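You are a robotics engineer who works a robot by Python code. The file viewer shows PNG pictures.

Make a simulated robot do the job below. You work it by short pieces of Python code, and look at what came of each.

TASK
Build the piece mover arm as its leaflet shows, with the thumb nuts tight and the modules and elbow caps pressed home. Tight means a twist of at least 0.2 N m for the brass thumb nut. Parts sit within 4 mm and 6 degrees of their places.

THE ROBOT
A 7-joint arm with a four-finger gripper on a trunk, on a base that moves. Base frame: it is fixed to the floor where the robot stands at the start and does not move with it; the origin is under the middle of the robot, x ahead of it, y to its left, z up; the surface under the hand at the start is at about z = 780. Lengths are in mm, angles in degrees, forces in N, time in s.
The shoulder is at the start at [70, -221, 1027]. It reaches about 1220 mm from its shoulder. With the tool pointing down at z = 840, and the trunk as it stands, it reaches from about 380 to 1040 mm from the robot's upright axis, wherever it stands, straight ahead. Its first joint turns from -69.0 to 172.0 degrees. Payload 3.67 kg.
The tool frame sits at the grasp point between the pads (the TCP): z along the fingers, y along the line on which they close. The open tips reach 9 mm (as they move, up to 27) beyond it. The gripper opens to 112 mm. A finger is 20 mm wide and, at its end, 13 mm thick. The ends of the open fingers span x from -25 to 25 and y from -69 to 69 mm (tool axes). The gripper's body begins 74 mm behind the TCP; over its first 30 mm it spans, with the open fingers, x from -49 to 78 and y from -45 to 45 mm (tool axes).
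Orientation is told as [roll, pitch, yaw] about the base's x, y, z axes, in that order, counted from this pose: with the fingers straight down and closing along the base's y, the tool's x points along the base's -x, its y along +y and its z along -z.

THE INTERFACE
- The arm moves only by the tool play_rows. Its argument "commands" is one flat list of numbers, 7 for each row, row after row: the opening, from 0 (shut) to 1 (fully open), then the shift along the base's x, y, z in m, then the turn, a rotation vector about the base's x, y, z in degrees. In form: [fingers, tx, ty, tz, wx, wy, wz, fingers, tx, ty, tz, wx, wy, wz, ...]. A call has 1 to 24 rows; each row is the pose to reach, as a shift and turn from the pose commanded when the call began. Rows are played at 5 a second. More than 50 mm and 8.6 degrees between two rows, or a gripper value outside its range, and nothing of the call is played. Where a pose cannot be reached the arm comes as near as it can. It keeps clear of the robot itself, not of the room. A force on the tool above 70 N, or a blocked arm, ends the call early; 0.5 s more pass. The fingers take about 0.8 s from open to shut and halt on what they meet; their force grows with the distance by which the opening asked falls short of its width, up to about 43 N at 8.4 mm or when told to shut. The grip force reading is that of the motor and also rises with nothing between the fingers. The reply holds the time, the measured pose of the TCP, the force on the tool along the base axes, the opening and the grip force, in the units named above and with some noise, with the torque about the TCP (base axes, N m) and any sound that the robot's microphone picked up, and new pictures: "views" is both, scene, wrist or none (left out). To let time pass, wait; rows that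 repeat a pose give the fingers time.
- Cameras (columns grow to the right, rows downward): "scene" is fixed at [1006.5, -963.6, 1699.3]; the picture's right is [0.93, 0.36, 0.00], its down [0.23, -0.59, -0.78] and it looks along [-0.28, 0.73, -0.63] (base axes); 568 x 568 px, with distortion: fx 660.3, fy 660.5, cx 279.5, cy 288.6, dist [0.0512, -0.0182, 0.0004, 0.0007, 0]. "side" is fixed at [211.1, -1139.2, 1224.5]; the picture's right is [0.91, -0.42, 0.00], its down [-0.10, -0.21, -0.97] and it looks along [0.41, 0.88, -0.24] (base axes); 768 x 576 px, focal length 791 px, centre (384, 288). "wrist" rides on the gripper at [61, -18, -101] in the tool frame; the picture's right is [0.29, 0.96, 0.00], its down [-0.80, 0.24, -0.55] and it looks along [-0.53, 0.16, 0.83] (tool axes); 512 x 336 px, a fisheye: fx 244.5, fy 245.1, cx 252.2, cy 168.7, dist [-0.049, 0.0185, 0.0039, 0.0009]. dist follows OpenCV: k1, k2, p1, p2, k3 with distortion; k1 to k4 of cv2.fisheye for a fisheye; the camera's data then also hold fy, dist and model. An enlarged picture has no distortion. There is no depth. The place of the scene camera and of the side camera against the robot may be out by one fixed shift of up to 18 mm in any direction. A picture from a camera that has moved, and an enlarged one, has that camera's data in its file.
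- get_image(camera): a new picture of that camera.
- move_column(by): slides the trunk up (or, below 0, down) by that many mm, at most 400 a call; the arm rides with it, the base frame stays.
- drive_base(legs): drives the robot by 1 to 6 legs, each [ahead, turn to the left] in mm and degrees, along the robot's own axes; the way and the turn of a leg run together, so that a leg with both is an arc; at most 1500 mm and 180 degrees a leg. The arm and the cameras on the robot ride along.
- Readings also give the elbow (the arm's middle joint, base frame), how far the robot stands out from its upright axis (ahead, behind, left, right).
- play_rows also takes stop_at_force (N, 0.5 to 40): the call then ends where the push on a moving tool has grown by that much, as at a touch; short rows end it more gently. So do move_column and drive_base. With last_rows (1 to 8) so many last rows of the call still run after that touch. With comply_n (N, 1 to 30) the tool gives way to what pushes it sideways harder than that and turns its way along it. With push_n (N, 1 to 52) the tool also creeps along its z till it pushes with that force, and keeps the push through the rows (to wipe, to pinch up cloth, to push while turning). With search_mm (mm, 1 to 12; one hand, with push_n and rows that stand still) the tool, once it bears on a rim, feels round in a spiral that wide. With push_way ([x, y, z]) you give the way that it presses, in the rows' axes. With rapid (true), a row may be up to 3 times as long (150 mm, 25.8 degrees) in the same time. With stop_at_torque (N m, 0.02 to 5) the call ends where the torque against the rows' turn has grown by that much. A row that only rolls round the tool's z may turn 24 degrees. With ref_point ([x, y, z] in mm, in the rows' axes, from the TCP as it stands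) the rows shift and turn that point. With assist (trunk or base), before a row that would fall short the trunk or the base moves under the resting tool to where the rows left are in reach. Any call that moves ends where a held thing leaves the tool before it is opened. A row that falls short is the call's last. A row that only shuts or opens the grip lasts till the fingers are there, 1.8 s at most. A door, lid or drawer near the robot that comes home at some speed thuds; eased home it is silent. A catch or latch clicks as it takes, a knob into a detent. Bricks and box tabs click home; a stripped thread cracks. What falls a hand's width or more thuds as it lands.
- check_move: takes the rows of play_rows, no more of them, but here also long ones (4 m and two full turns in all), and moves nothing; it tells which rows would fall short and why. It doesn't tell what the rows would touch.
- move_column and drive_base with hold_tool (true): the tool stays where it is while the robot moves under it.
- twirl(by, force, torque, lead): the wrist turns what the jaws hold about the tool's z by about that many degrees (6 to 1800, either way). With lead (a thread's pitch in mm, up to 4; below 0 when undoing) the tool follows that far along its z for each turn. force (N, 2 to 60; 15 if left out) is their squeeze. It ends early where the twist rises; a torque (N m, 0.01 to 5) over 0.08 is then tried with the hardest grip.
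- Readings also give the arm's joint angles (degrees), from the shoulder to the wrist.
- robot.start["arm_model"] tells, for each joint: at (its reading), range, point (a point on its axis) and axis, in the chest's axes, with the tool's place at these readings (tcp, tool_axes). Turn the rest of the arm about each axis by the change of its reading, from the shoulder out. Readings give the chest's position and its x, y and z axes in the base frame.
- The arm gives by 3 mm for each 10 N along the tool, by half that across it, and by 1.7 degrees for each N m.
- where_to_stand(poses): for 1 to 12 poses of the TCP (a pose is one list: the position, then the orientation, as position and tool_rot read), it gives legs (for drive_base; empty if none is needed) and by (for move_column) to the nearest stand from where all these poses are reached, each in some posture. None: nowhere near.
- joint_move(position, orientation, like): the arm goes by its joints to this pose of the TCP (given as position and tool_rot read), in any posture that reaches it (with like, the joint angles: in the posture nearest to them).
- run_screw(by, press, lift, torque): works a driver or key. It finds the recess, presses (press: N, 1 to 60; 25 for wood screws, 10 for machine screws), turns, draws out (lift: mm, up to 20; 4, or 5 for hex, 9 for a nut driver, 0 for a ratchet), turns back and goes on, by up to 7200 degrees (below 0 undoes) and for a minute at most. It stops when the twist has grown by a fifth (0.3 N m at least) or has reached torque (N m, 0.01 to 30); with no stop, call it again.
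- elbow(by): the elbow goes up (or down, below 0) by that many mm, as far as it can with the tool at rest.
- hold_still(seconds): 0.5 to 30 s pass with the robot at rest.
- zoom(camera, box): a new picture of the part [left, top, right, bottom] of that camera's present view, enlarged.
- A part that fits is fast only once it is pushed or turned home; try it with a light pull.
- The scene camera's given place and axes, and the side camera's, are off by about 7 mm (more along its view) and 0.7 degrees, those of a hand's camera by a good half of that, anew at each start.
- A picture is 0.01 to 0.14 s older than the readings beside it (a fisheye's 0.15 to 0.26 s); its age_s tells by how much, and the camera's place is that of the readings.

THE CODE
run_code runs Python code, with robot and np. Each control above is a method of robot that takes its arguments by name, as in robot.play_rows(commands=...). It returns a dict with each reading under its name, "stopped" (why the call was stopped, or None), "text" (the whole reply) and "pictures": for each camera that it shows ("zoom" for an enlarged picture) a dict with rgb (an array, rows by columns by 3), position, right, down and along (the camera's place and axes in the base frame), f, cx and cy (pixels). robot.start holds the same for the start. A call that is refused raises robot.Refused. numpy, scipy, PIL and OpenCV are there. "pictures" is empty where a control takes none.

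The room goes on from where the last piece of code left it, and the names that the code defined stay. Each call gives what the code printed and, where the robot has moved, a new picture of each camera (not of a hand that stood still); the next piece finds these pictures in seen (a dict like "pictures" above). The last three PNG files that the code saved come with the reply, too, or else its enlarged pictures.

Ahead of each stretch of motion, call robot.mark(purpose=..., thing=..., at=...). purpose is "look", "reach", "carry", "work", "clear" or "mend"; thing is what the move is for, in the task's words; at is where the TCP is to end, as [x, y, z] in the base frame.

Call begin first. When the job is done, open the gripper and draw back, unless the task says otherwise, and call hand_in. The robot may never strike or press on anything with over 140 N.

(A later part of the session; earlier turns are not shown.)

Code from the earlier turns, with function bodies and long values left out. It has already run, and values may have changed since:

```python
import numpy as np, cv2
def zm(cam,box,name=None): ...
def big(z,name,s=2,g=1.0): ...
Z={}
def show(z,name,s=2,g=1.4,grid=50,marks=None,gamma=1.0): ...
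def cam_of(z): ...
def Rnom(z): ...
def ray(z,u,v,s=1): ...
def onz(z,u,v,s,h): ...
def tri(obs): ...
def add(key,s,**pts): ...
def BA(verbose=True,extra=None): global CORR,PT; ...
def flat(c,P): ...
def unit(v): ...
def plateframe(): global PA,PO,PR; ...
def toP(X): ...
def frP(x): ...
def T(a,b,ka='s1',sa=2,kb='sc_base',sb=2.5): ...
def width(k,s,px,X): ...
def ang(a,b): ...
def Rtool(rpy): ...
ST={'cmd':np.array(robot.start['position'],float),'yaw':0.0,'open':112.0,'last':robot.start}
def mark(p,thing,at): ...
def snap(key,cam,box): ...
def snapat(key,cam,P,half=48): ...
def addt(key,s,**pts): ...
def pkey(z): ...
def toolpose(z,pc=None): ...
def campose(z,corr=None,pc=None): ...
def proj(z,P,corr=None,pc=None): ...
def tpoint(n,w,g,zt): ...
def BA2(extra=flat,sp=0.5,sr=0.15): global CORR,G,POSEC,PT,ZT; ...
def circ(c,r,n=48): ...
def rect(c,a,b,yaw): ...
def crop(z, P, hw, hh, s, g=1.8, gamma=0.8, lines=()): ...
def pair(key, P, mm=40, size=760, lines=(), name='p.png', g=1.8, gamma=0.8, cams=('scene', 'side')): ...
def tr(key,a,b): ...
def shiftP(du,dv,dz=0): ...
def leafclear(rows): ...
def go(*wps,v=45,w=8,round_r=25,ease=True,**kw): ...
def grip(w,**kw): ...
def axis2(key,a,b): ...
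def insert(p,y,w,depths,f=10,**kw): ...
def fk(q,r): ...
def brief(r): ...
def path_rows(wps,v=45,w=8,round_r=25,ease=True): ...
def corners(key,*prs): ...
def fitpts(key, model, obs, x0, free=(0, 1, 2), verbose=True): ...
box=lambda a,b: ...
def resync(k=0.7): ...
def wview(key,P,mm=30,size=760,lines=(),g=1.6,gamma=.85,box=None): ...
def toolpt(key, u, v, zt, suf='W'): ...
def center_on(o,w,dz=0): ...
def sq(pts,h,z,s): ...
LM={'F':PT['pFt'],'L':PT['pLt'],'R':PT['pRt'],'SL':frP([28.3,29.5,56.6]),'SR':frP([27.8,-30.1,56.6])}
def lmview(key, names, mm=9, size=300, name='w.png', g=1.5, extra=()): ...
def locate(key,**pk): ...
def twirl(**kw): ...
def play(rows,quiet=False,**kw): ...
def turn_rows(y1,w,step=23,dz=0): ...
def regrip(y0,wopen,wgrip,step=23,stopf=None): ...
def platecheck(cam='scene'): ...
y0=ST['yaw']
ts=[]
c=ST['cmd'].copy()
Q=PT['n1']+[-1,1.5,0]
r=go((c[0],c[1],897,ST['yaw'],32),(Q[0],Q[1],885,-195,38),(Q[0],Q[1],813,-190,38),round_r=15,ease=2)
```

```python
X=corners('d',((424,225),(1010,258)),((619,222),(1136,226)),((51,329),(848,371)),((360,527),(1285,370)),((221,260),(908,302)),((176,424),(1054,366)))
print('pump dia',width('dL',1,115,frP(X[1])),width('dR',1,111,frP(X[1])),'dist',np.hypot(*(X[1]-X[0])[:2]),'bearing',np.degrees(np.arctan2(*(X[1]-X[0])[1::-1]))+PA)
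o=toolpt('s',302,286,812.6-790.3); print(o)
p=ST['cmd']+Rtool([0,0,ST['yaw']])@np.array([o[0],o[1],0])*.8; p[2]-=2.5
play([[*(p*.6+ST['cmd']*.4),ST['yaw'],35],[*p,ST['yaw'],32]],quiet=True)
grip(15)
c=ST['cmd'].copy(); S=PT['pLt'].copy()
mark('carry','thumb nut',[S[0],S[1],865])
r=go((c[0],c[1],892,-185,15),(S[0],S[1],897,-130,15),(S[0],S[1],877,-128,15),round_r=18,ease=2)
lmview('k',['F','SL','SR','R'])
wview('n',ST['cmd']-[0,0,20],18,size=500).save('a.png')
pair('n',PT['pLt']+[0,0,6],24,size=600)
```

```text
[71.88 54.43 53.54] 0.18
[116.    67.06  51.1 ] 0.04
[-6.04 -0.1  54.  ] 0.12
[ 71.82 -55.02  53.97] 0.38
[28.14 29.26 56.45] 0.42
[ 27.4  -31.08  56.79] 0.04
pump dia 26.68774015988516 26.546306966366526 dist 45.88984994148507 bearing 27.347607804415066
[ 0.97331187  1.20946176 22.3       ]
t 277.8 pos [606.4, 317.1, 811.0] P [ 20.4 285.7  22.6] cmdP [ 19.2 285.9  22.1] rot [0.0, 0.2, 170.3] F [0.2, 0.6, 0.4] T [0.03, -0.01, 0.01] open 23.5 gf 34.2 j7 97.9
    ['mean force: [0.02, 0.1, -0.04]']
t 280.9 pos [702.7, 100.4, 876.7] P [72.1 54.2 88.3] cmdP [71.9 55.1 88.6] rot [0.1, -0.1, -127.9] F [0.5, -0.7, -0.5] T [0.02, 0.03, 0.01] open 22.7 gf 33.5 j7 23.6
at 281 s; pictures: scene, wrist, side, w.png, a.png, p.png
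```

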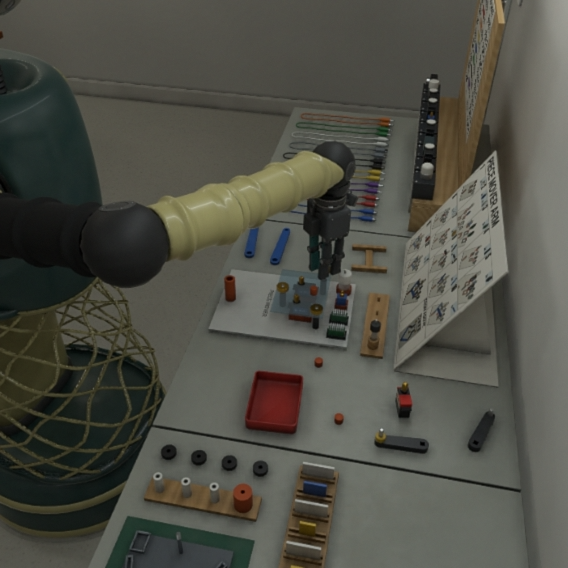

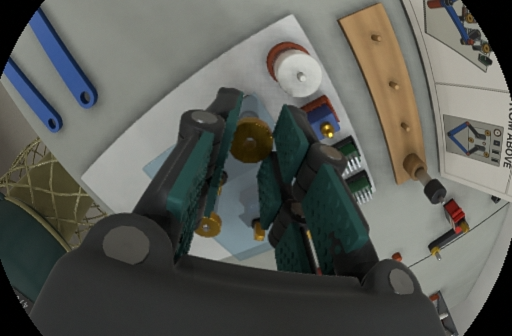

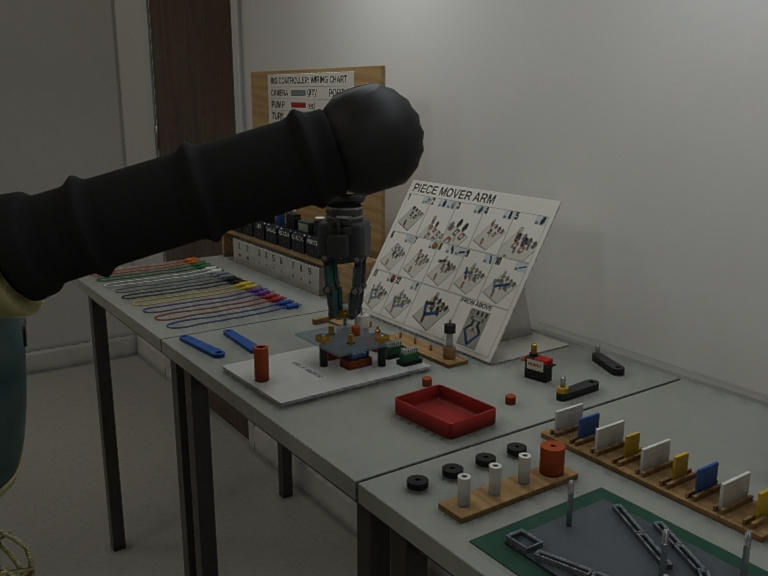

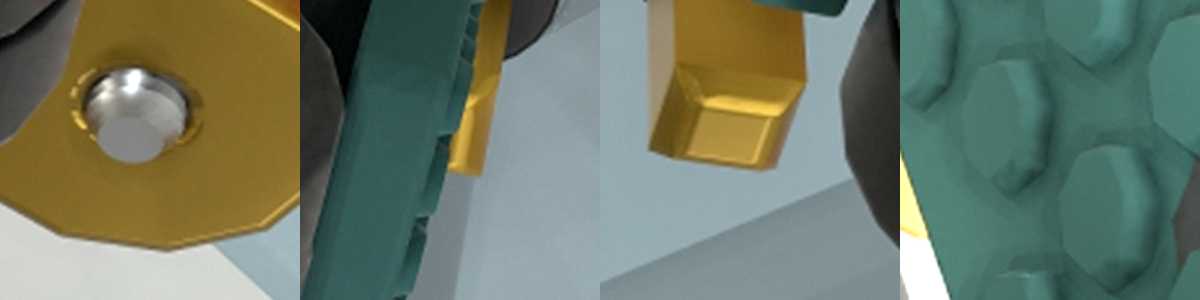

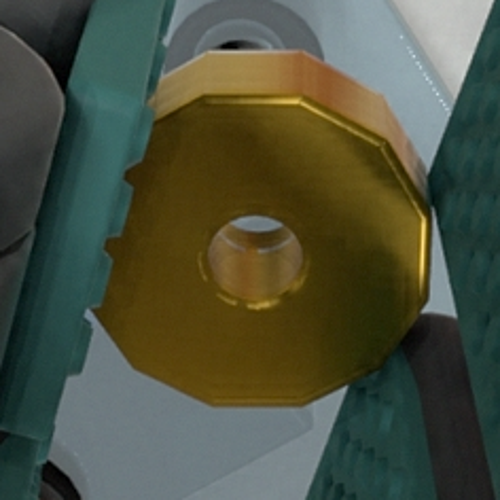

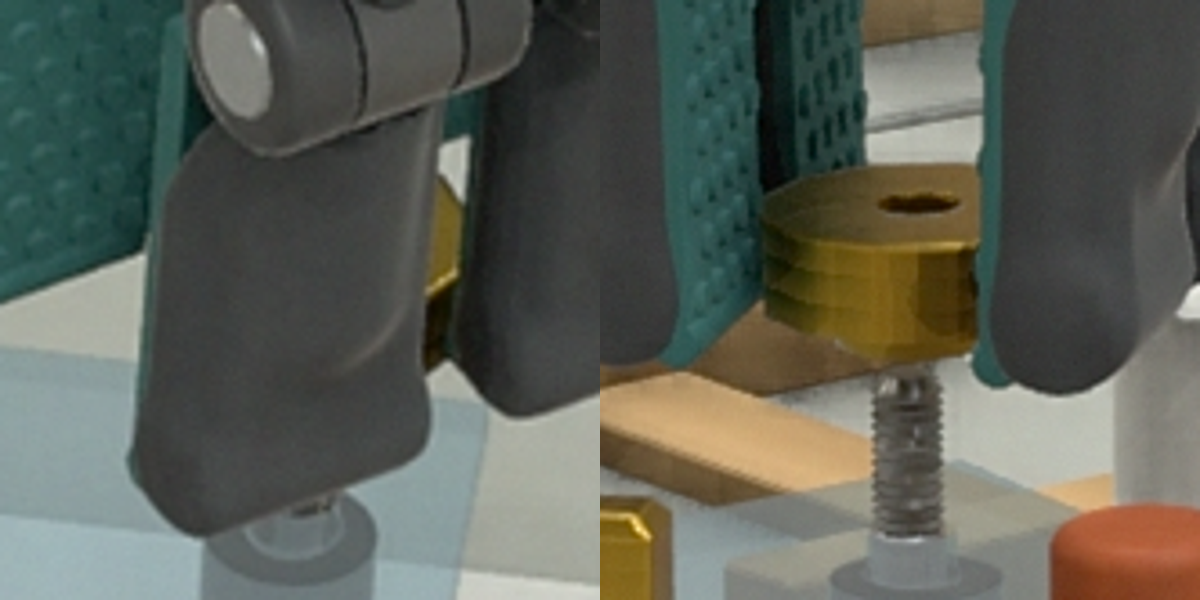

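```python
LM['F']=frP([-6.05,-.05,54.1]); LM['R']=frP([71.9,-55,54.1]); LM['L']=frP([71.9,54.7,54.0]); LM['SL']=frP([28.2,29.1,56.6]); LM['SR']=frP([27.5,-30.9,56.6])
tp,tR=locate('k',F=(131,138),SR=(731,137))
o=toolpt('n',255,258,20.5); print('nut in tool',o)
N=tp+tR@o; print('nut top',toP(N).round(2),'post',toP(LM['L']).round(2))
print('side px: predicted',proj(Z['nR'],N).round(1),'seen (918,203); post predicted',proj(Z['nR'],LM['L']-[0,0,5]).round(1),'seen 907')
```

```text
tool [72.74 52.99 88.81] corr [ 0.66 -1.23  0.51] [-0.04 -0.07 -0.06] res [ 0.2 -1.1 -0.2  1.1]
nut in tool [-0.45631274 -0.23409544 20.5       ]
nut top [72.26 52.8  68.31] post [71.9 54.7 54. ]
side px: predicted [919.9 204.4] seen (918,203); post predicted [905.9 432.8] seen 907
at 281 s; pictures: none, as the robot has not moved
```

```python
p=shiftP(-.3,1.5)
r=insert(p,ST['yaw'],15,(0,.7,2,3.5,5.5,7.5,9.5,11,12.5,14,15),f=5)
wview('n',ST['cmd']-[0,0,20],40,size=600,box=[190,20,360,200]).save('a.png')
pair('n',PT['pLt']+[10,5,0],36,size=600)
```

```text
t 283.4 pos [702.7, 101.4, 864.2] P [72.3 55.2 75.8] cmdP [71.6 56.6 75.8] rot [0.1, -0.2, -127.9] F [-0.8, -1.5, 1.2] T [-0.05, 0.05, -0.02] open 22.7 gf 33.7 j7 23.9
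    ["stopped in row 10: the force on the tool changed by as much as was asked; the commanded pose now lies on the row's line, as far along as the tool got"]
at 283 s; pictures: scene, wrist, side, a.png, p.png
```

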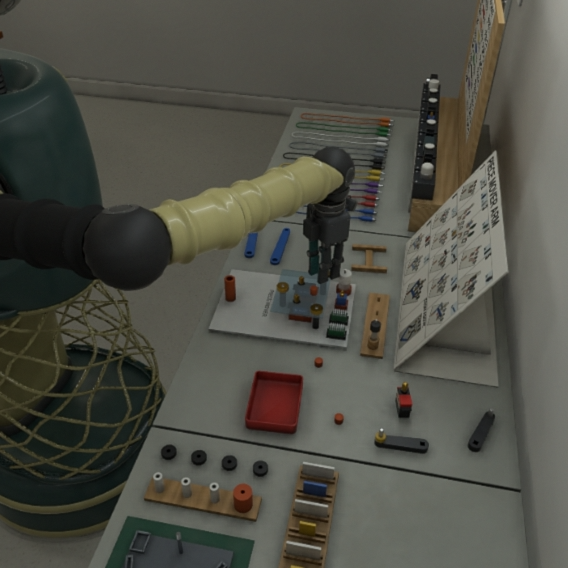

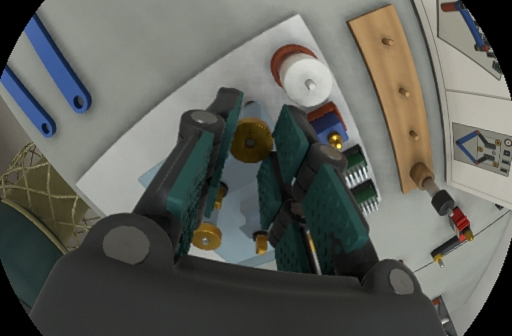

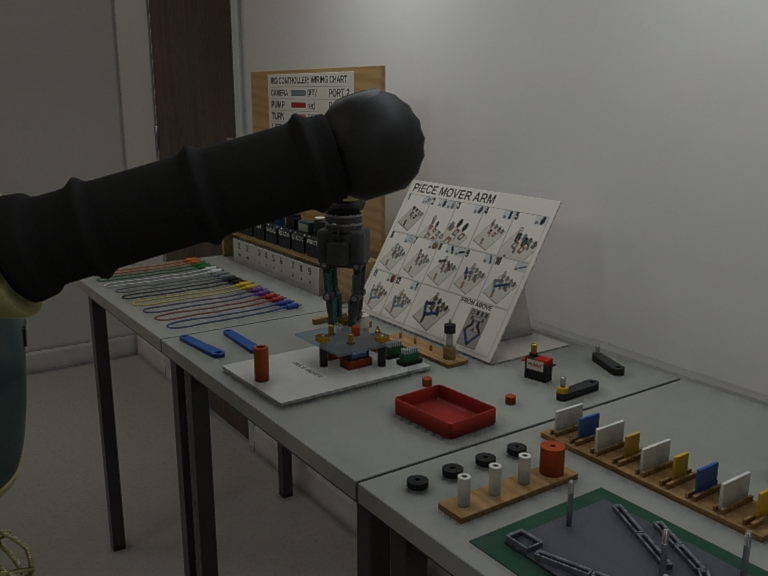

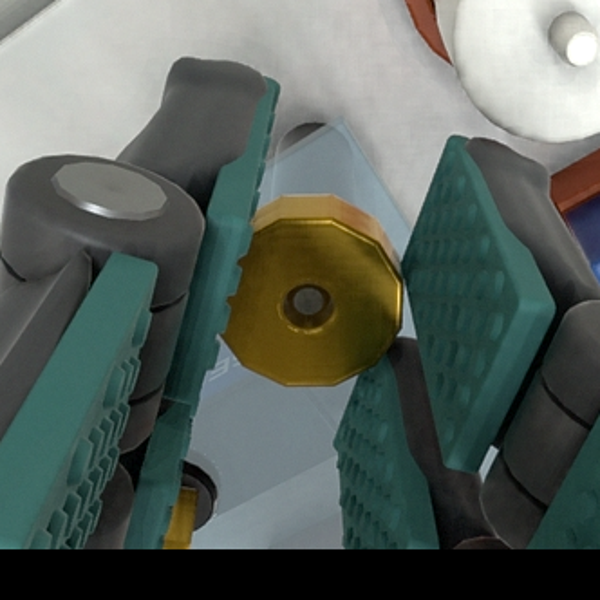

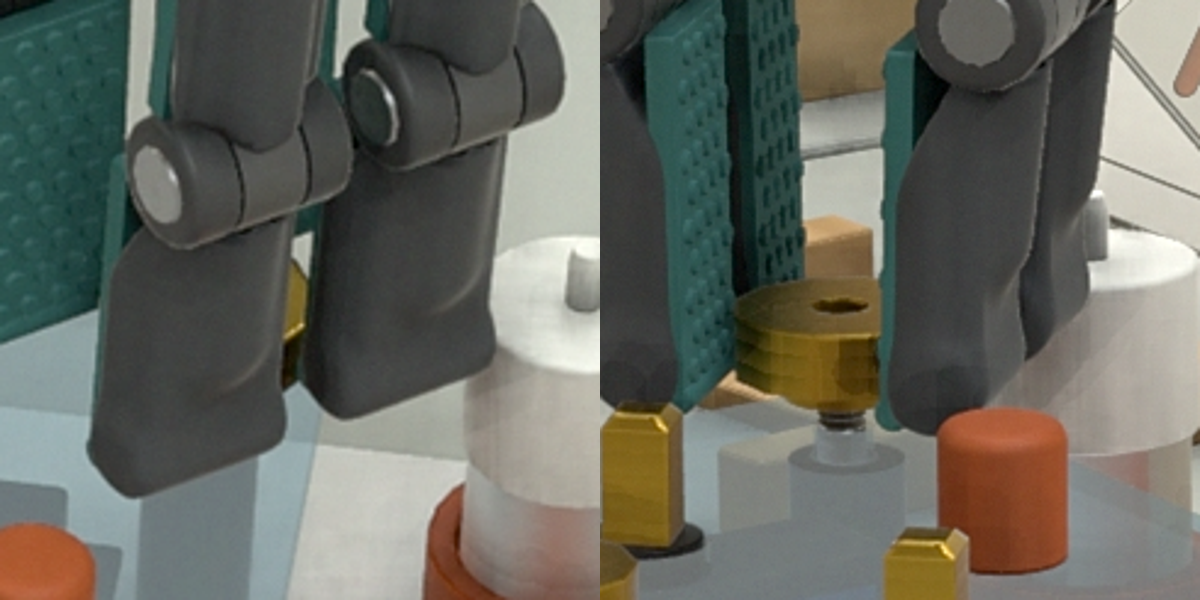

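```python
YA,YB=-125.,-180.5
mark('work','thumb nut',[*LM['L'][:2],861])
ST['cmd']=ST['cmd']+[0,0,-.3]
p=shiftP(0,-.6,-.5); play([[*p,ST['yaw'],18.5]],quiet=True)
y0=ST['yaw']; r=play(turn_rows(YB,18.5,step=16,dz=-.3),stop_at_torque=.15); tot=y0-ST['yaw']
pair('n',PT['pLt']+[15,8,0],36,size=600,name='a.png')
if not r['stopped']:
    c=ST['cmd'].copy(); c2=c+[0,0,-1.2]
    rows=[[*c,YB,30.5],[*(c+c2)/2,YB+8,30.5],[*c2,YB+16,30.5],[*c2,YB+38,30.5],[*c2,YA,30.5],[*c2,YA,18.5]]
    r=play(rows)
    r=play(turn_rows(YB,18.5,step=23),stop_at_torque=.15); tot+=YA-ST['yaw']
pair('n',PT['pLt']+[15,8,0],36,size=600)
print(tot)
```

```text
t 285.4 pos [702.7, 101.0, 864.1] P [72.2 54.8 75.7] cmdP [71.6 56.  74.7] rot [-0.1, 0.0, 179.6] F [-0.6, -0.7, 1.3] T [0.04, -0.01, 0.04] open 22.7 gf 18.4 j7 75.4
t 287.5 pos [701.9, 102.5, 863.2] P [71.7 56.4 74.8] cmdP [71.6 56.  73.5] rot [-0.2, 0.2, -124.6] F [-1.1, 0.5, -0.9] T [0.02, 0.0, 0.03] open 23.4 gf 20.5 j7 20.9
t 288.7 pos [701.8, 102.6, 863.0] P [71.6 56.6 74.6] cmdP [71.6 56.  73.5] rot [-0.2, 0.1, 179.8] F [-0.2, 1.1, 1.3] T [0.17, 0.04, 0.0] open 23.4 gf 19.7 j7 75.3
108.0
at 289 s; pictures: scene, wrist, side, a.png, p.png
```

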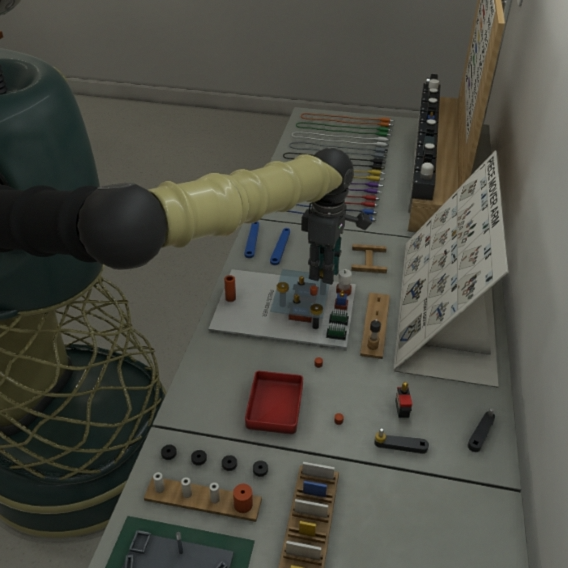

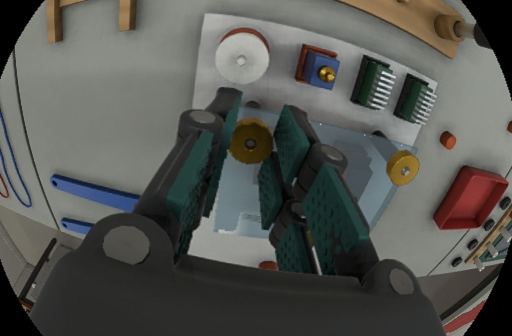

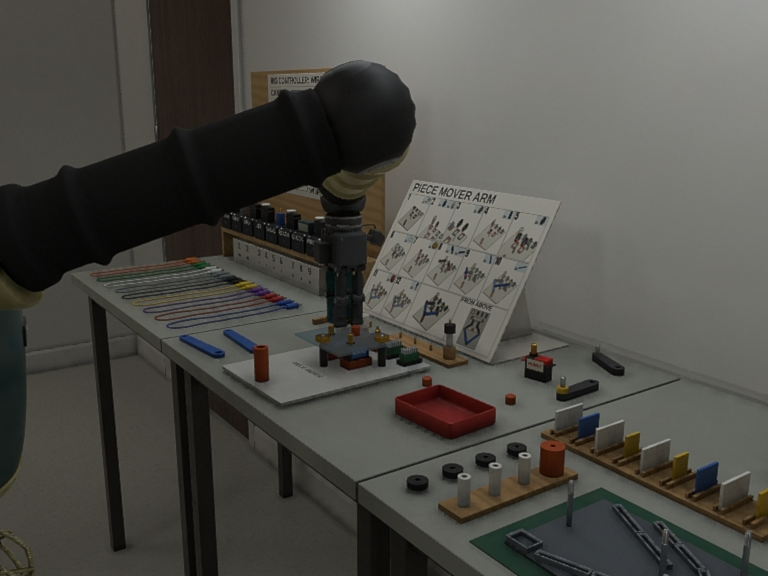

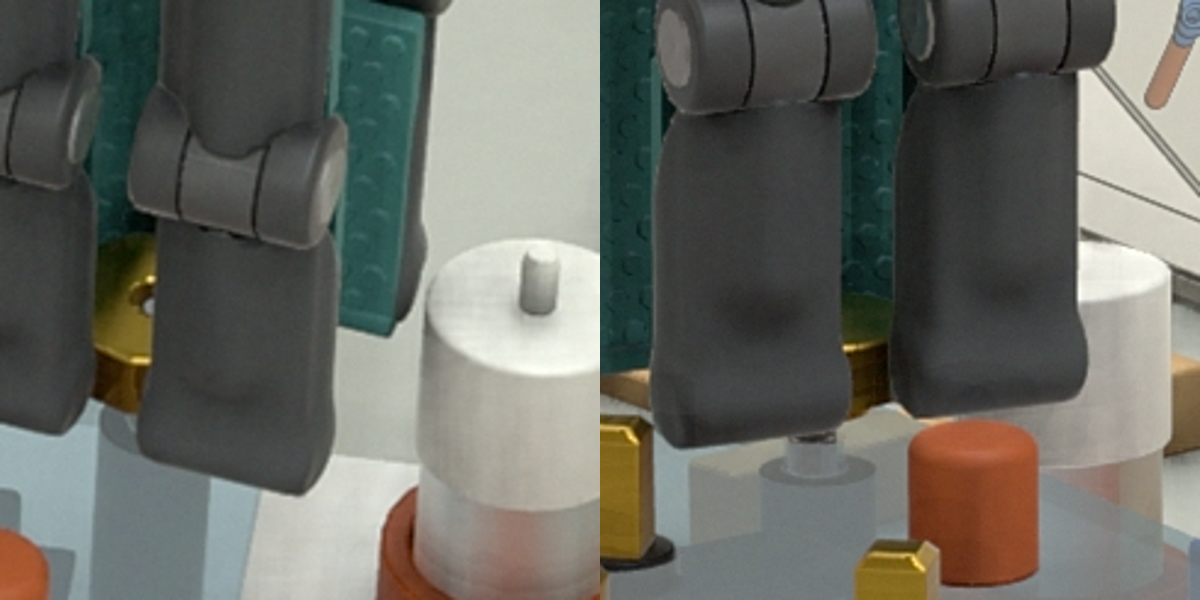

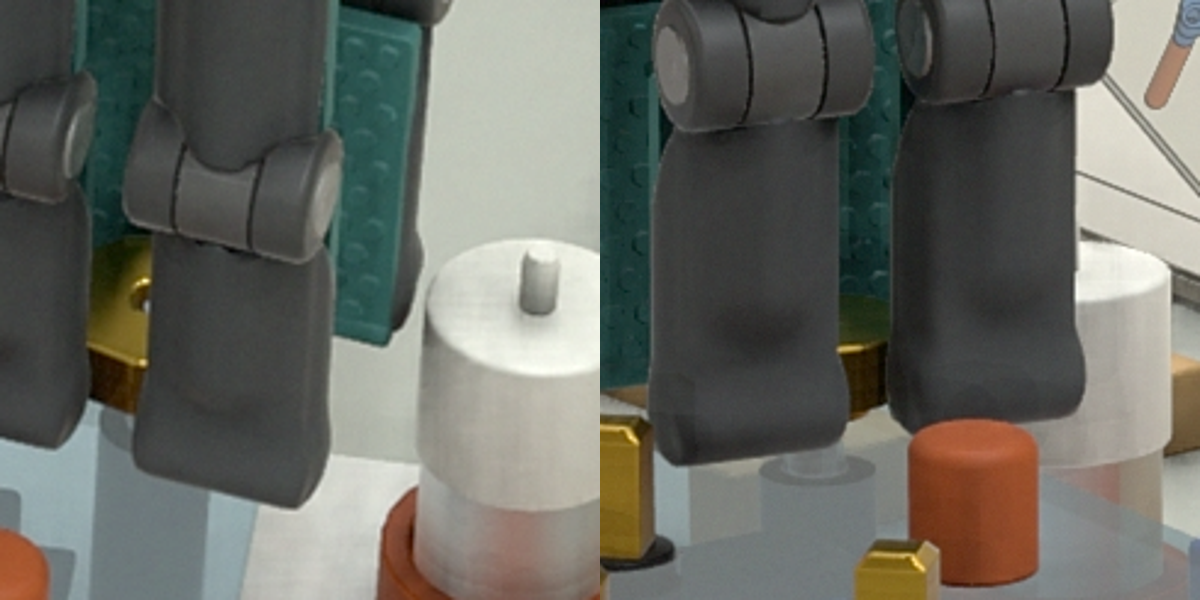

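```python
def cyc(c,wg=18.5):
    return [[*c,YB,30.5],[*c,YB+16,30.5],[*c,YB+39.5,30.5],[*c,YA,30.5],[*c,YA,wg],[*c,YA-16,wg],[*c,YA-39.5,wg],[*c,YB,wg]]
for i in range(7):
    c=ST['cmd'].copy(); rows=[]
    for j in range(3): rows+=cyc(c+[0,0,-.06*(j+1)])
    r=play(rows,quiet=True); tot+=3*(YA-YB)
    print(r['t'],tot,toP(r['position']).round(1),r['contact_force'],r['wrist_torque'],r['opening'],r['gripper_force'],r['stopped'],[l for l in r['text'].split('\n') if 'heard' in l])
    if r['stopped'] or np.linalg.norm(r['contact_force'])>9 or r['wrist_torque'][2]>.1: break
wview('n',ST['cmd']-[0,0,20],18,size=500).save('a.png')
pair('n',PT['pLt']+[15,8,0],36,size=600)
```

```text
296.2 274.5 [72.7 54.7 74.3] [0.2, -1.6, 0.6] [0.01, 0.02, 0.06] 23.4 20.9 None []
303.7 441.0 [72.5 54.8 74.5] [0.6, 0.0, 1.9] [-0.02, -0.04, 0.04] 22.6 16.4 None []
311.9 607.5 [71.6 55.2 72. ] [-1.1, 0.6, 0.5] [-0.04, -0.02, -0.02] 23.3 16.2 None []
320.1 774.0 [72.5 54.9 74. ] [4.0, -0.5, 1.8] [-0.05, -0.04, 0.03] 23.3 18.0 None []
328.2 940.5 [73.1 56.2 74.3] [0.1, 0.5, 4.0] [-0.04, -0.02, 0.05] 23.0 16.5 None []
336.4 1107.0 [72.9 55.1 73.6] [0.0, -0.3, 0.7] [0.03, -0.01, 0.01] 23.1 18.3 None []
344.5 1273.5 [72.9 55.3 73.7] [-0.9, -0.1, 0.7] [-0.02, -0.03, -0.02] 23.1 18.6 None []
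at 345 s; pictures: scene, wrist, side, a.png, p.png
```

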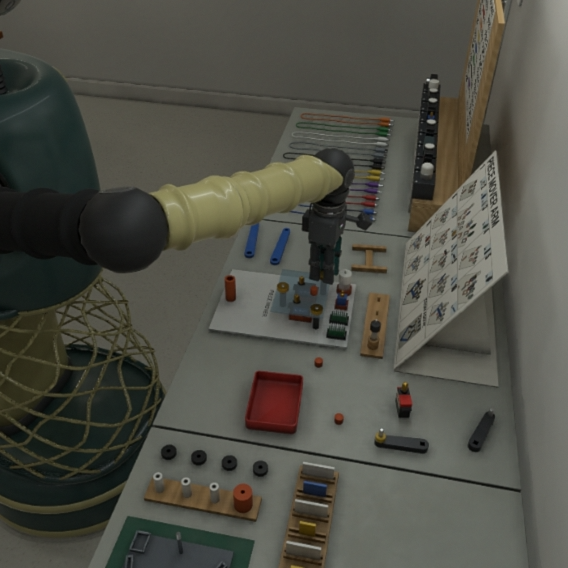

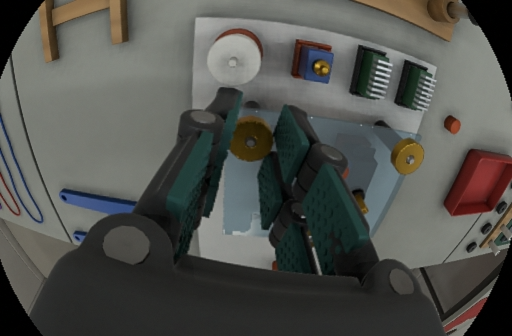

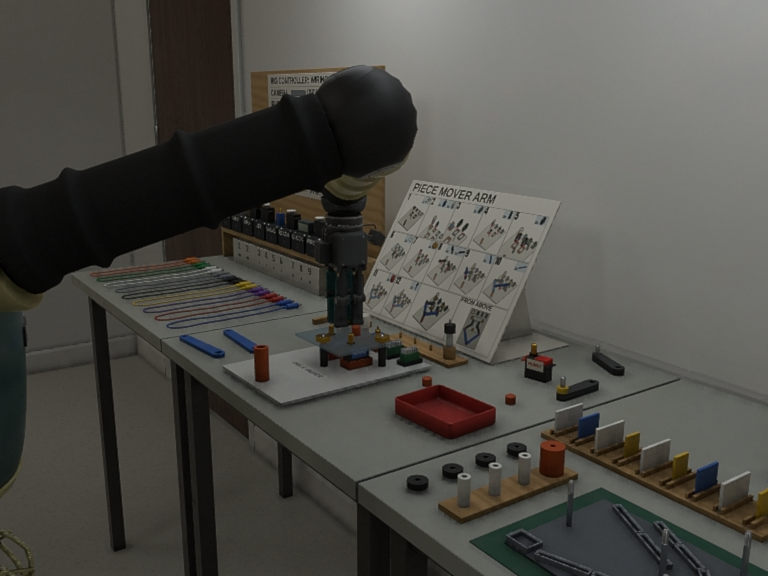

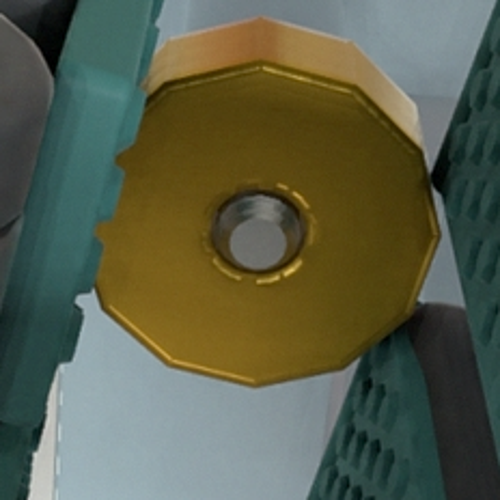

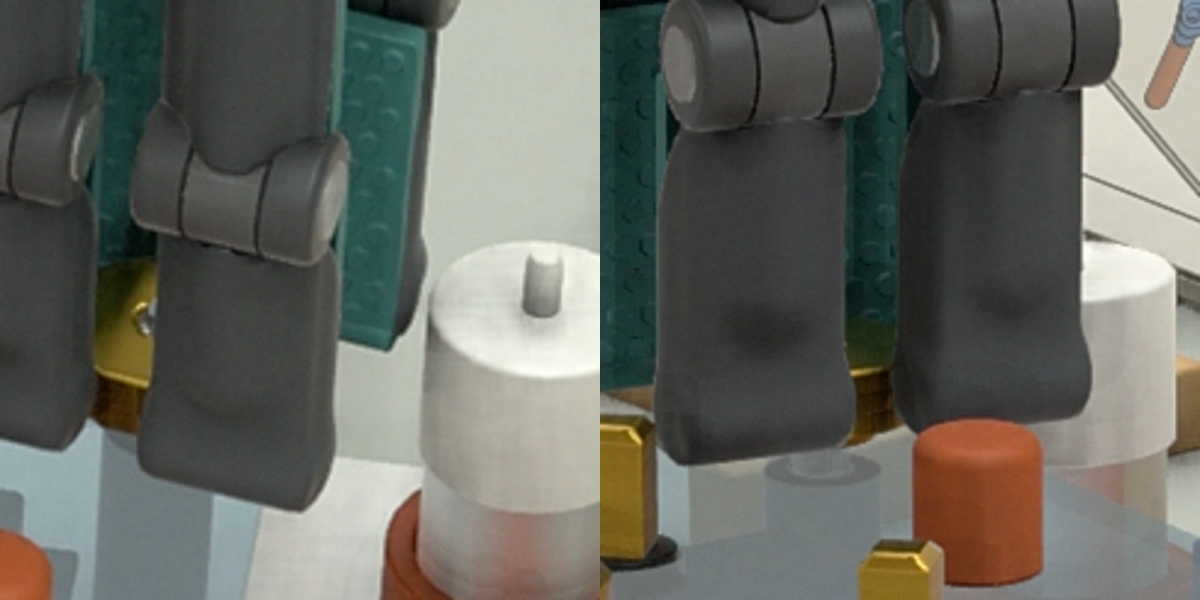

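```python
def back(wg,dz=0):
    c=ST['cmd'].copy(); rows=[[*c,ST['yaw'],30.5]]+turn_rows(YA,30.5)+[[*c,YA,wg]]
    return play(rows,quiet=True)
ST['cmd']=ST['cmd']; C0=shiftP(.3,0,0)
for i in range(12):
    back(18.5)
    r=play([[*ST['cmd'],YA-d,18.5] for d in (12,28,44,55.5)],stop_at_torque=.12,quiet=True); tot+=YA-ST['yaw']
    print(r['t'],round(tot),r['contact_force'],r['wrist_torque'],r['opening'],r['stopped'])
    if r['stopped'] or r['wrist_torque'][2]>.1: break
print(ST['yaw'])
```

```text
348.1 1329 [2.6, 1.2, -0.2] [0.03, -0.03, 0.01] 23.1 None
351.4 1384 [2.8, -0.2, 1.7] [0.0, -0.02, -0.02] 23.1 None
355.1 1440 [-0.8, 1.0, -0.2] [0.0, -0.02, -0.04] 22.8 None
358.8 1496 [2.8, 0.9, 0.6] [0.03, -0.06, 0.06] 23.1 None
363.1 1538 [-0.5, 1.4, 0.4] [-0.01, 0.0, -0.09] 22.9 stopped in row 4: the torque grew by the amount asked; the commanded pose is now the measured one
-167.1
at 363 s; pictures: scene, wrist, side
```

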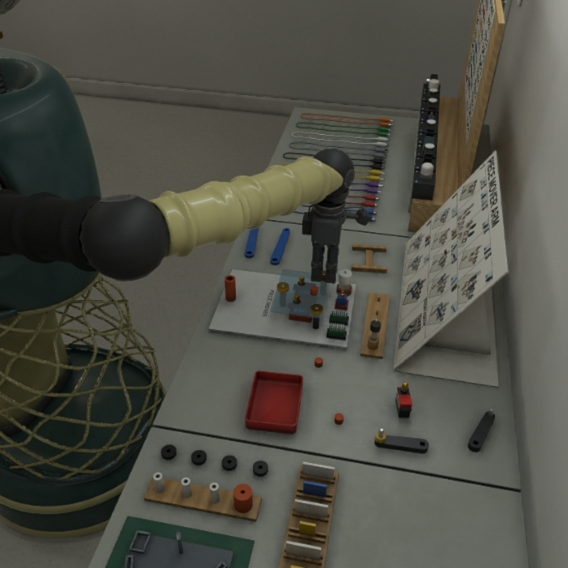

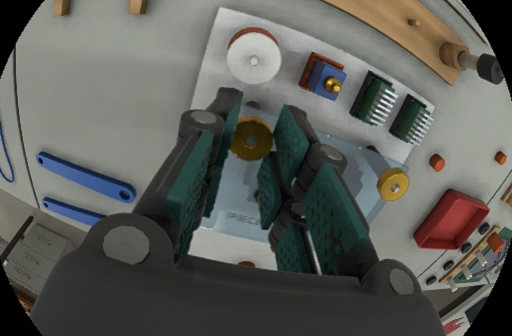

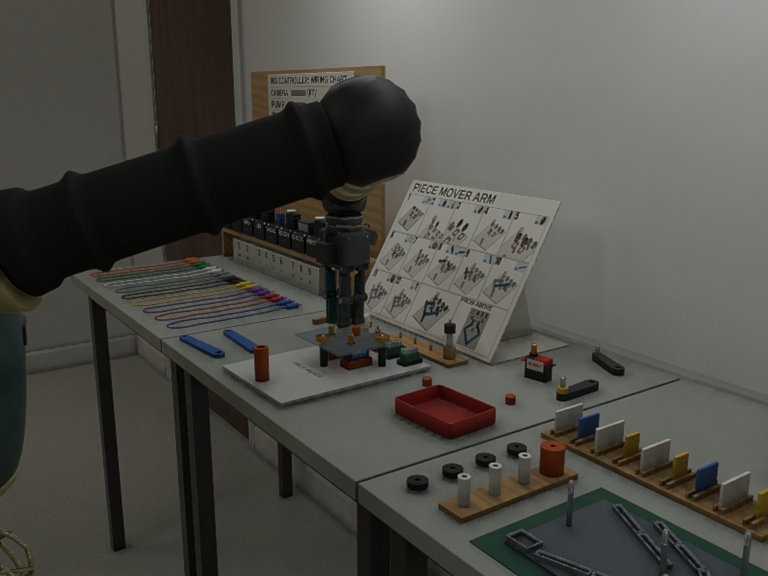

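```python
r=back(0); brief(r)
t0=r['wrist_torque'][2]
r=play([[*ST['cmd'],YA-2.3*k,0] for k in range(1,25)],stop_at_torque=.33); print(YA-ST['yaw'])
platecheck()
```

```text
t 365.1 pos [703.2, 102.0, 860.7] P [72.9 55.7 72.3] cmdP [73.  56.  72.7] rot [-0.4, 0.0, -124.5] F [-1.5, 0.8, -0.1] T [-0.01, -0.02, -0.08] open 23.4 gf 43.2 j7 20.5
t 370.2 pos [703.3, 102.3, 860.6] P [73.  56.  72.2] cmdP [73.  56.  72.7] rot [-0.4, 0.0, -179.3] F [-2.0, -0.2, 0.4] T [0.0, 0.02, 0.16] open 23.0 gf 42.8 j7 74.5
55.19999999999999
shift in px (0.35 mm): [('c00', 0, 0, 0.99), ('c01', 2, 0, 0.99), ('c10', -1, 2, 0.99), ('tube', 1, 0, 1.0)]
at 370 s; pictures: scene, wrist, side, 383_zoom.png, 384_zoom.png, 385_zoom.png
```

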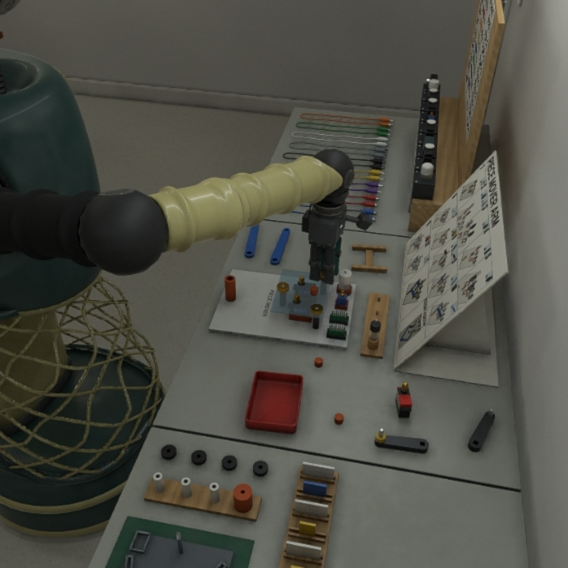

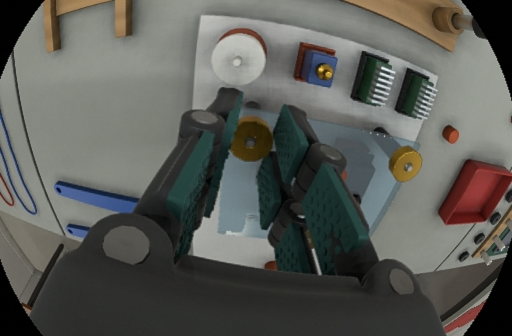

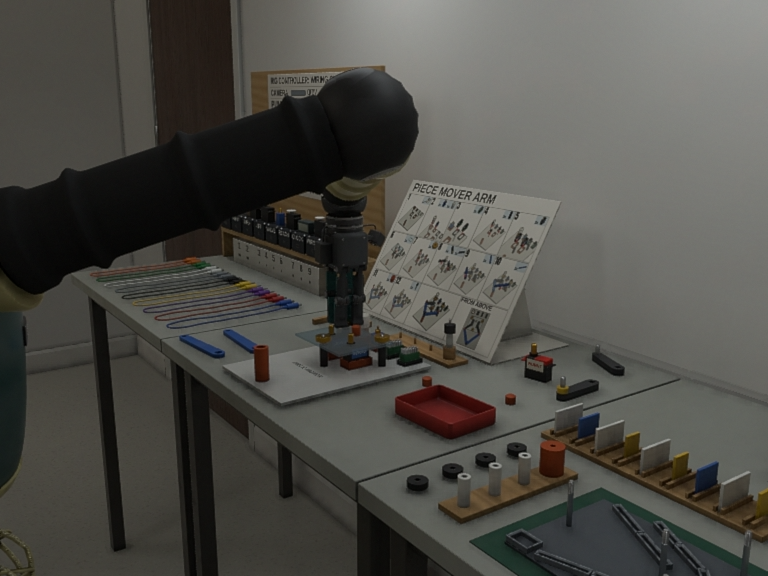

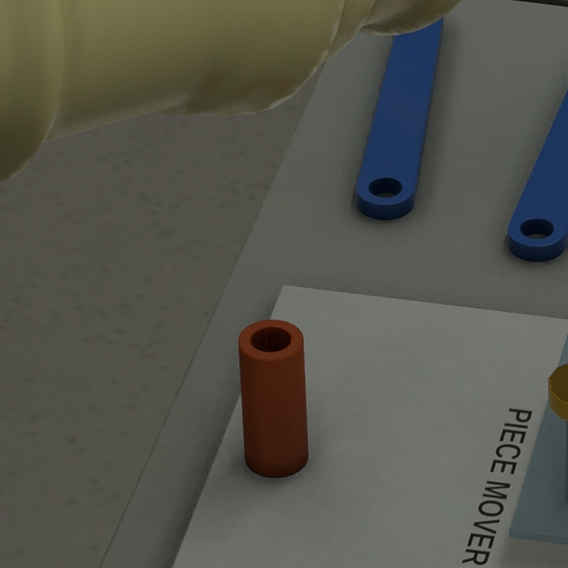

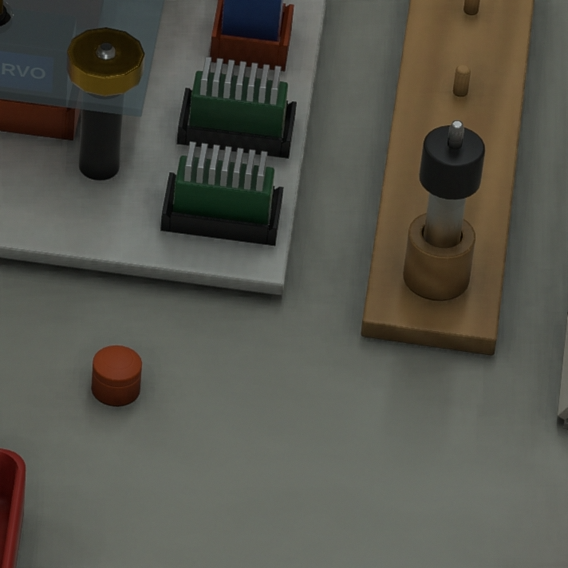

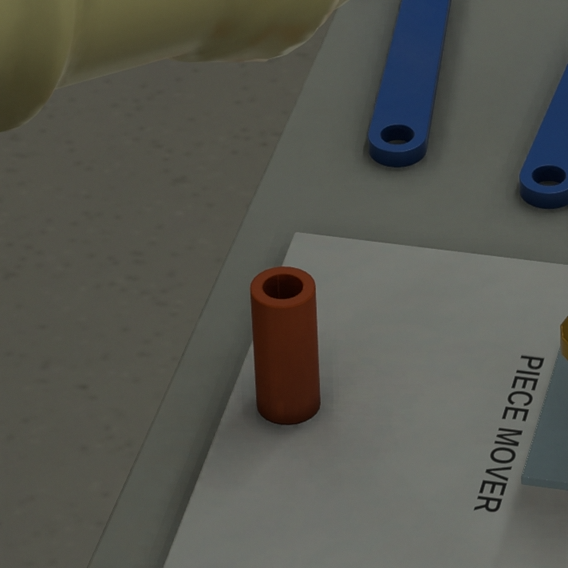

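```python
r=back(0); brief(r)
t0=r['wrist_torque'][2]
r=play([[*ST['cmd'],YA-2.3*k,0] for k in range(1,19)],stop_at_torque=float(np.clip(.33-t0,.3,.42))); print(YA-ST['yaw'])
wview('n',ST['cmd']-[0,0,20],18,size=400).save('a.png')
```

```text
t 372.5 pos [703.6, 102.4, 862.5] P [73.4 56.  74.1] cmdP [73.  56.  72.7] rot [-0.4, -0.1, -124.3] F [-1.2, 0.6, 0.7] T [0.02, -0.04, 0.07] open 23.4 gf 42.7 j7 20.3
t 377.6 pos [703.4, 102.0, 862.4] P [73.1 55.7 74. ] cmdP [73.  56.  72.7] rot [-0.4, 0.2, -165.0] F [0.3, -1.3, 1.5] T [0.01, -0.02, 0.31] open 23.4 gf 42.4 j7 60.7
41.400000000000006
at 378 s; pictures: scene, wrist, side, a.png
```

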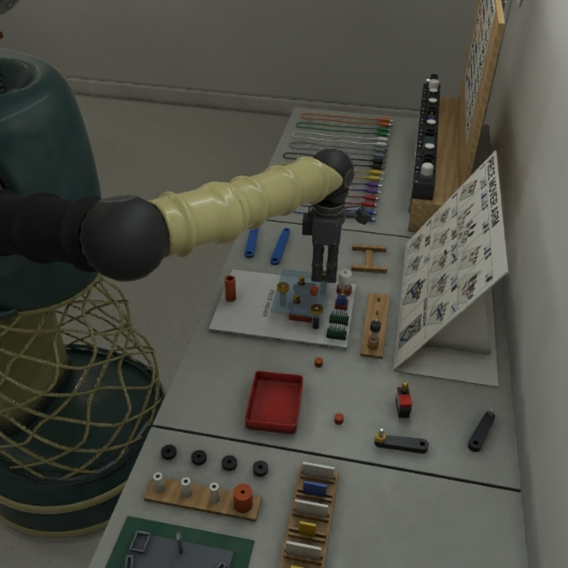

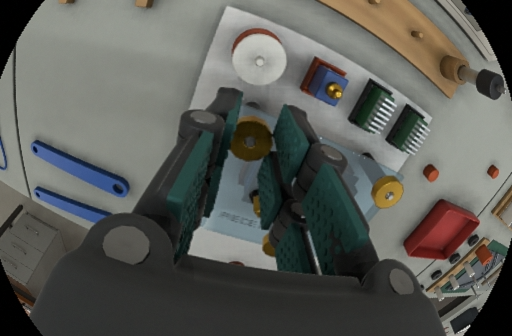

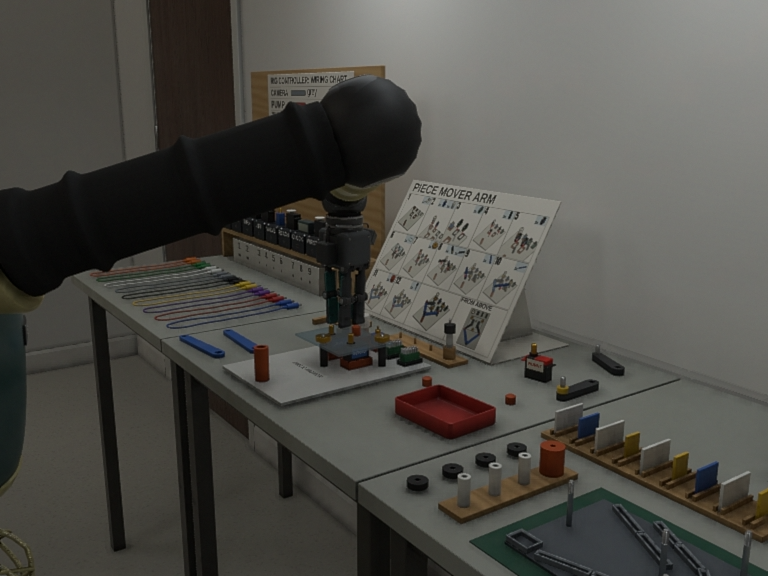

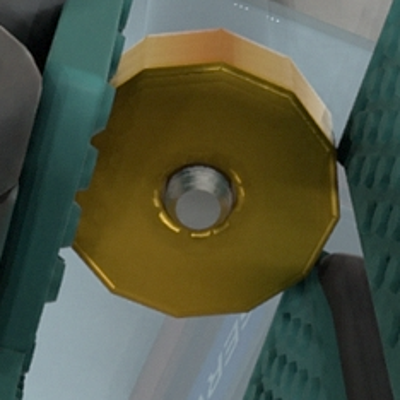

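```python
c=ST['cmd'].copy(); Q=frP([-5.6,.6,73])
mark('clear','thumb nut',[c[0],c[1],884])
play([[*c,ST['yaw'],31]],quiet=True); ST['tilt']=np.array([-.35,.1])
mark('reach','thumb nut',Q)
r=go((c[0],c[1],886,ST['yaw'],31),(Q[0],Q[1],886,-165.8,32),(Q[0],Q[1],Q[2]+1,-165.8,32),round_r=9,ease=2,v=32)
wview('n',ST['cmd']-[0,0,20],22,size=500).save('a.png')
```

```text
t 380.3 pos [636.6, 32.6, 863.9] P [-6.1  0.8 75.5] cmdP [-5.6  0.6 74. ] rot [0.1, -0.1, -165.3] F [-0.5, -0.3, 1.0] T [-0.02, 0.03, 0.0] open 31.2 gf 0.1 j7 65.5
at 380 s; pictures: scene, wrist, side, a.png
```

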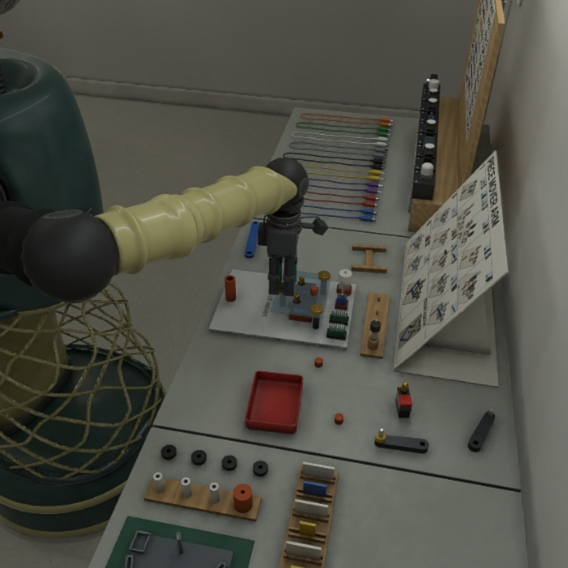

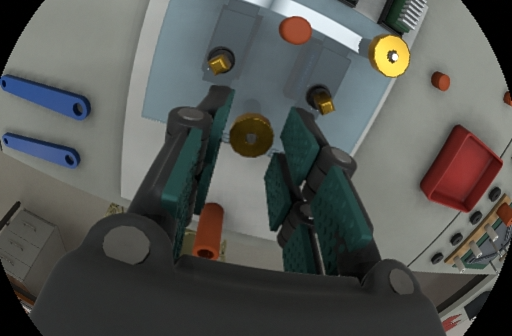

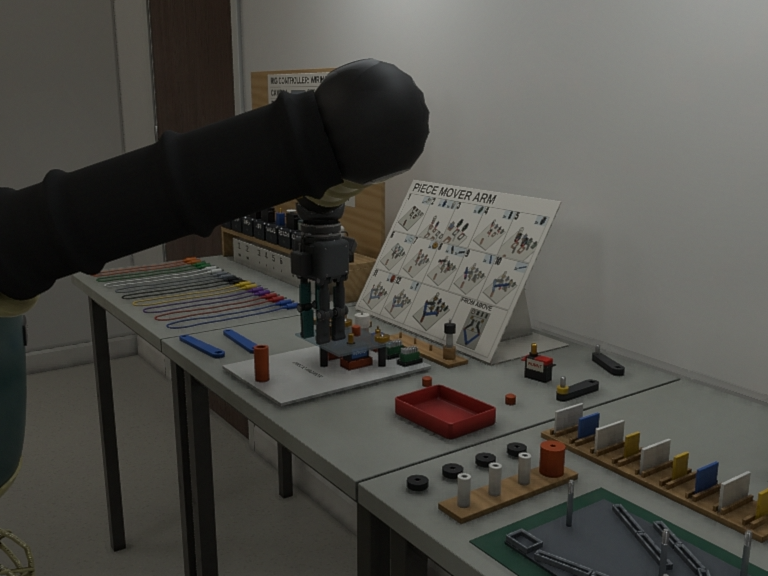

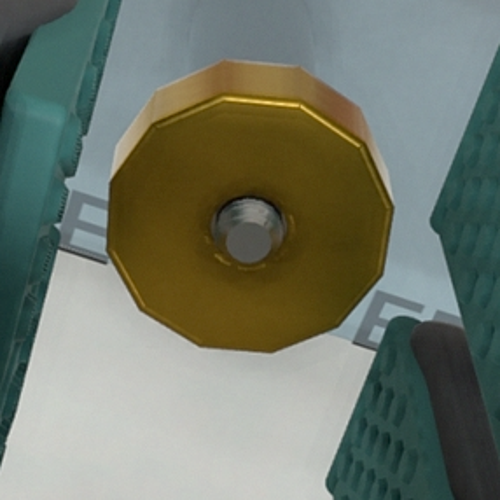

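```python
o=toolpt('n',250,230,75.5-51.8); print(o)
def snug(o,dz=-1.5,amax=26):
    p=ST['cmd']+Rtool([0,0,ST['yaw']])@np.array([o[0],o[1],0])*.7+[0,0,dz]
    play([[*p,ST['yaw'],29],[*p,ST['yaw'],0]])
    t0=ST['last']['wrist_torque'][2]; y0=ST['yaw']
    r=play([[*ST['cmd'],y0-2*k,0] for k in range(1,amax//2+1)],stop_at_torque=float(np.clip(.37-t0,.3,.45))); print('turned',y0-ST['yaw'])
mark('work','thumb nut',ST['cmd'])
snug(o)
```

```text
[ 1.3466272  -0.03635166 23.7       ]
t 381.0 pos [637.2, 32.0, 862.4] P [-5.6  0.1 74. ] cmdP [-4.7  0.7 72.5] rot [0.1, -0.1, -165.1] F [-0.8, -0.1, -0.1] T [0.03, 0.01, 0.1] open 23.3 gf 43.0 j7 65.2
t 385.5 pos [637.2, 31.8, 862.4] P [-5.7 -0.1 74. ] cmdP [-4.7  0.7 72.5] rot [-0.1, -0.2, 169.3] F [-1.5, 0.2, 3.0] T [-0.02, 0.01, 0.25] open 23.3 gf 43.3 j7 90.2
turned 26.0
at 385 s; pictures: scene, wrist, side
```

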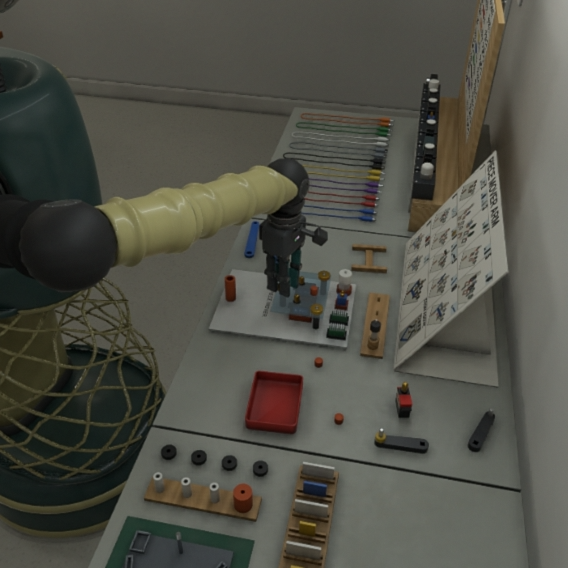

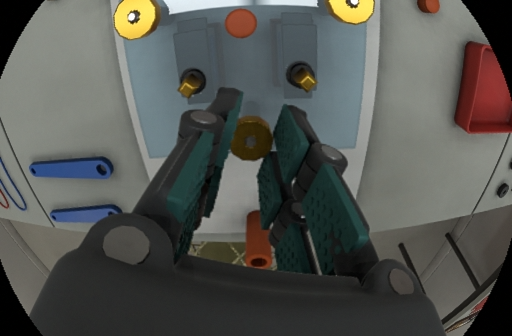

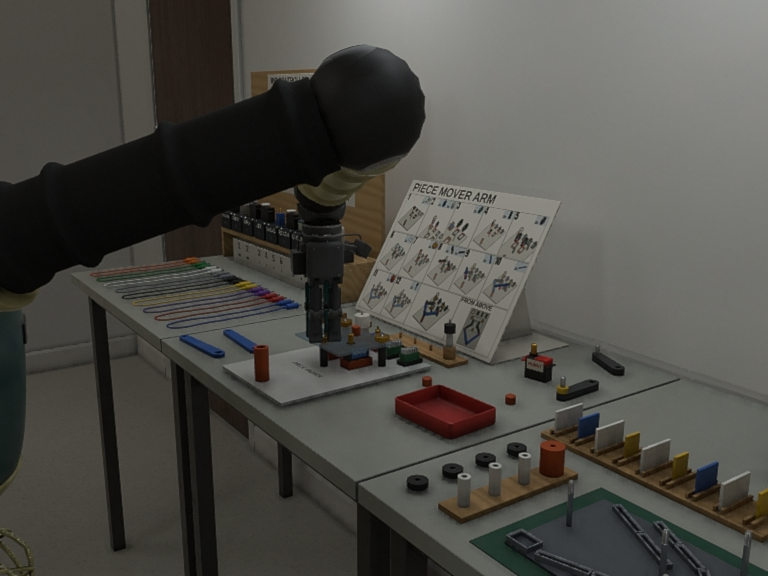

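```python
c=ST['cmd'].copy(); Q=frP([72.6,-54.7,73])
mark('clear','thumb nut',[c[0],c[1],884])
play([[*c,ST['yaw'],31]],quiet=True)
mark('reach','thumb nut',Q)
r=go((c[0],c[1],886,ST['yaw'],31),(Q[0],Q[1],886,-159.4,33),(Q[0],Q[1],Q[2]+1,-159.4,33),round_r=9,ease=2,v=32)
wview('n',ST['cmd']-[0,0,20],22,size=500).save('a.png')
```

```text
t 388.4 pos [723.7, -6.6, 862.4] P [ 71.6 -54.8  74. ] cmdP [ 72.6 -54.7  74. ] rot [-0.1, -0.2, -158.9] F [1.0, -0.5, 0.2] T [0.02, -0.01, 0.0] open 32.1 gf 0.0 j7 47.9
at 388 s; pictures: scene, wrist, side, a.png
```

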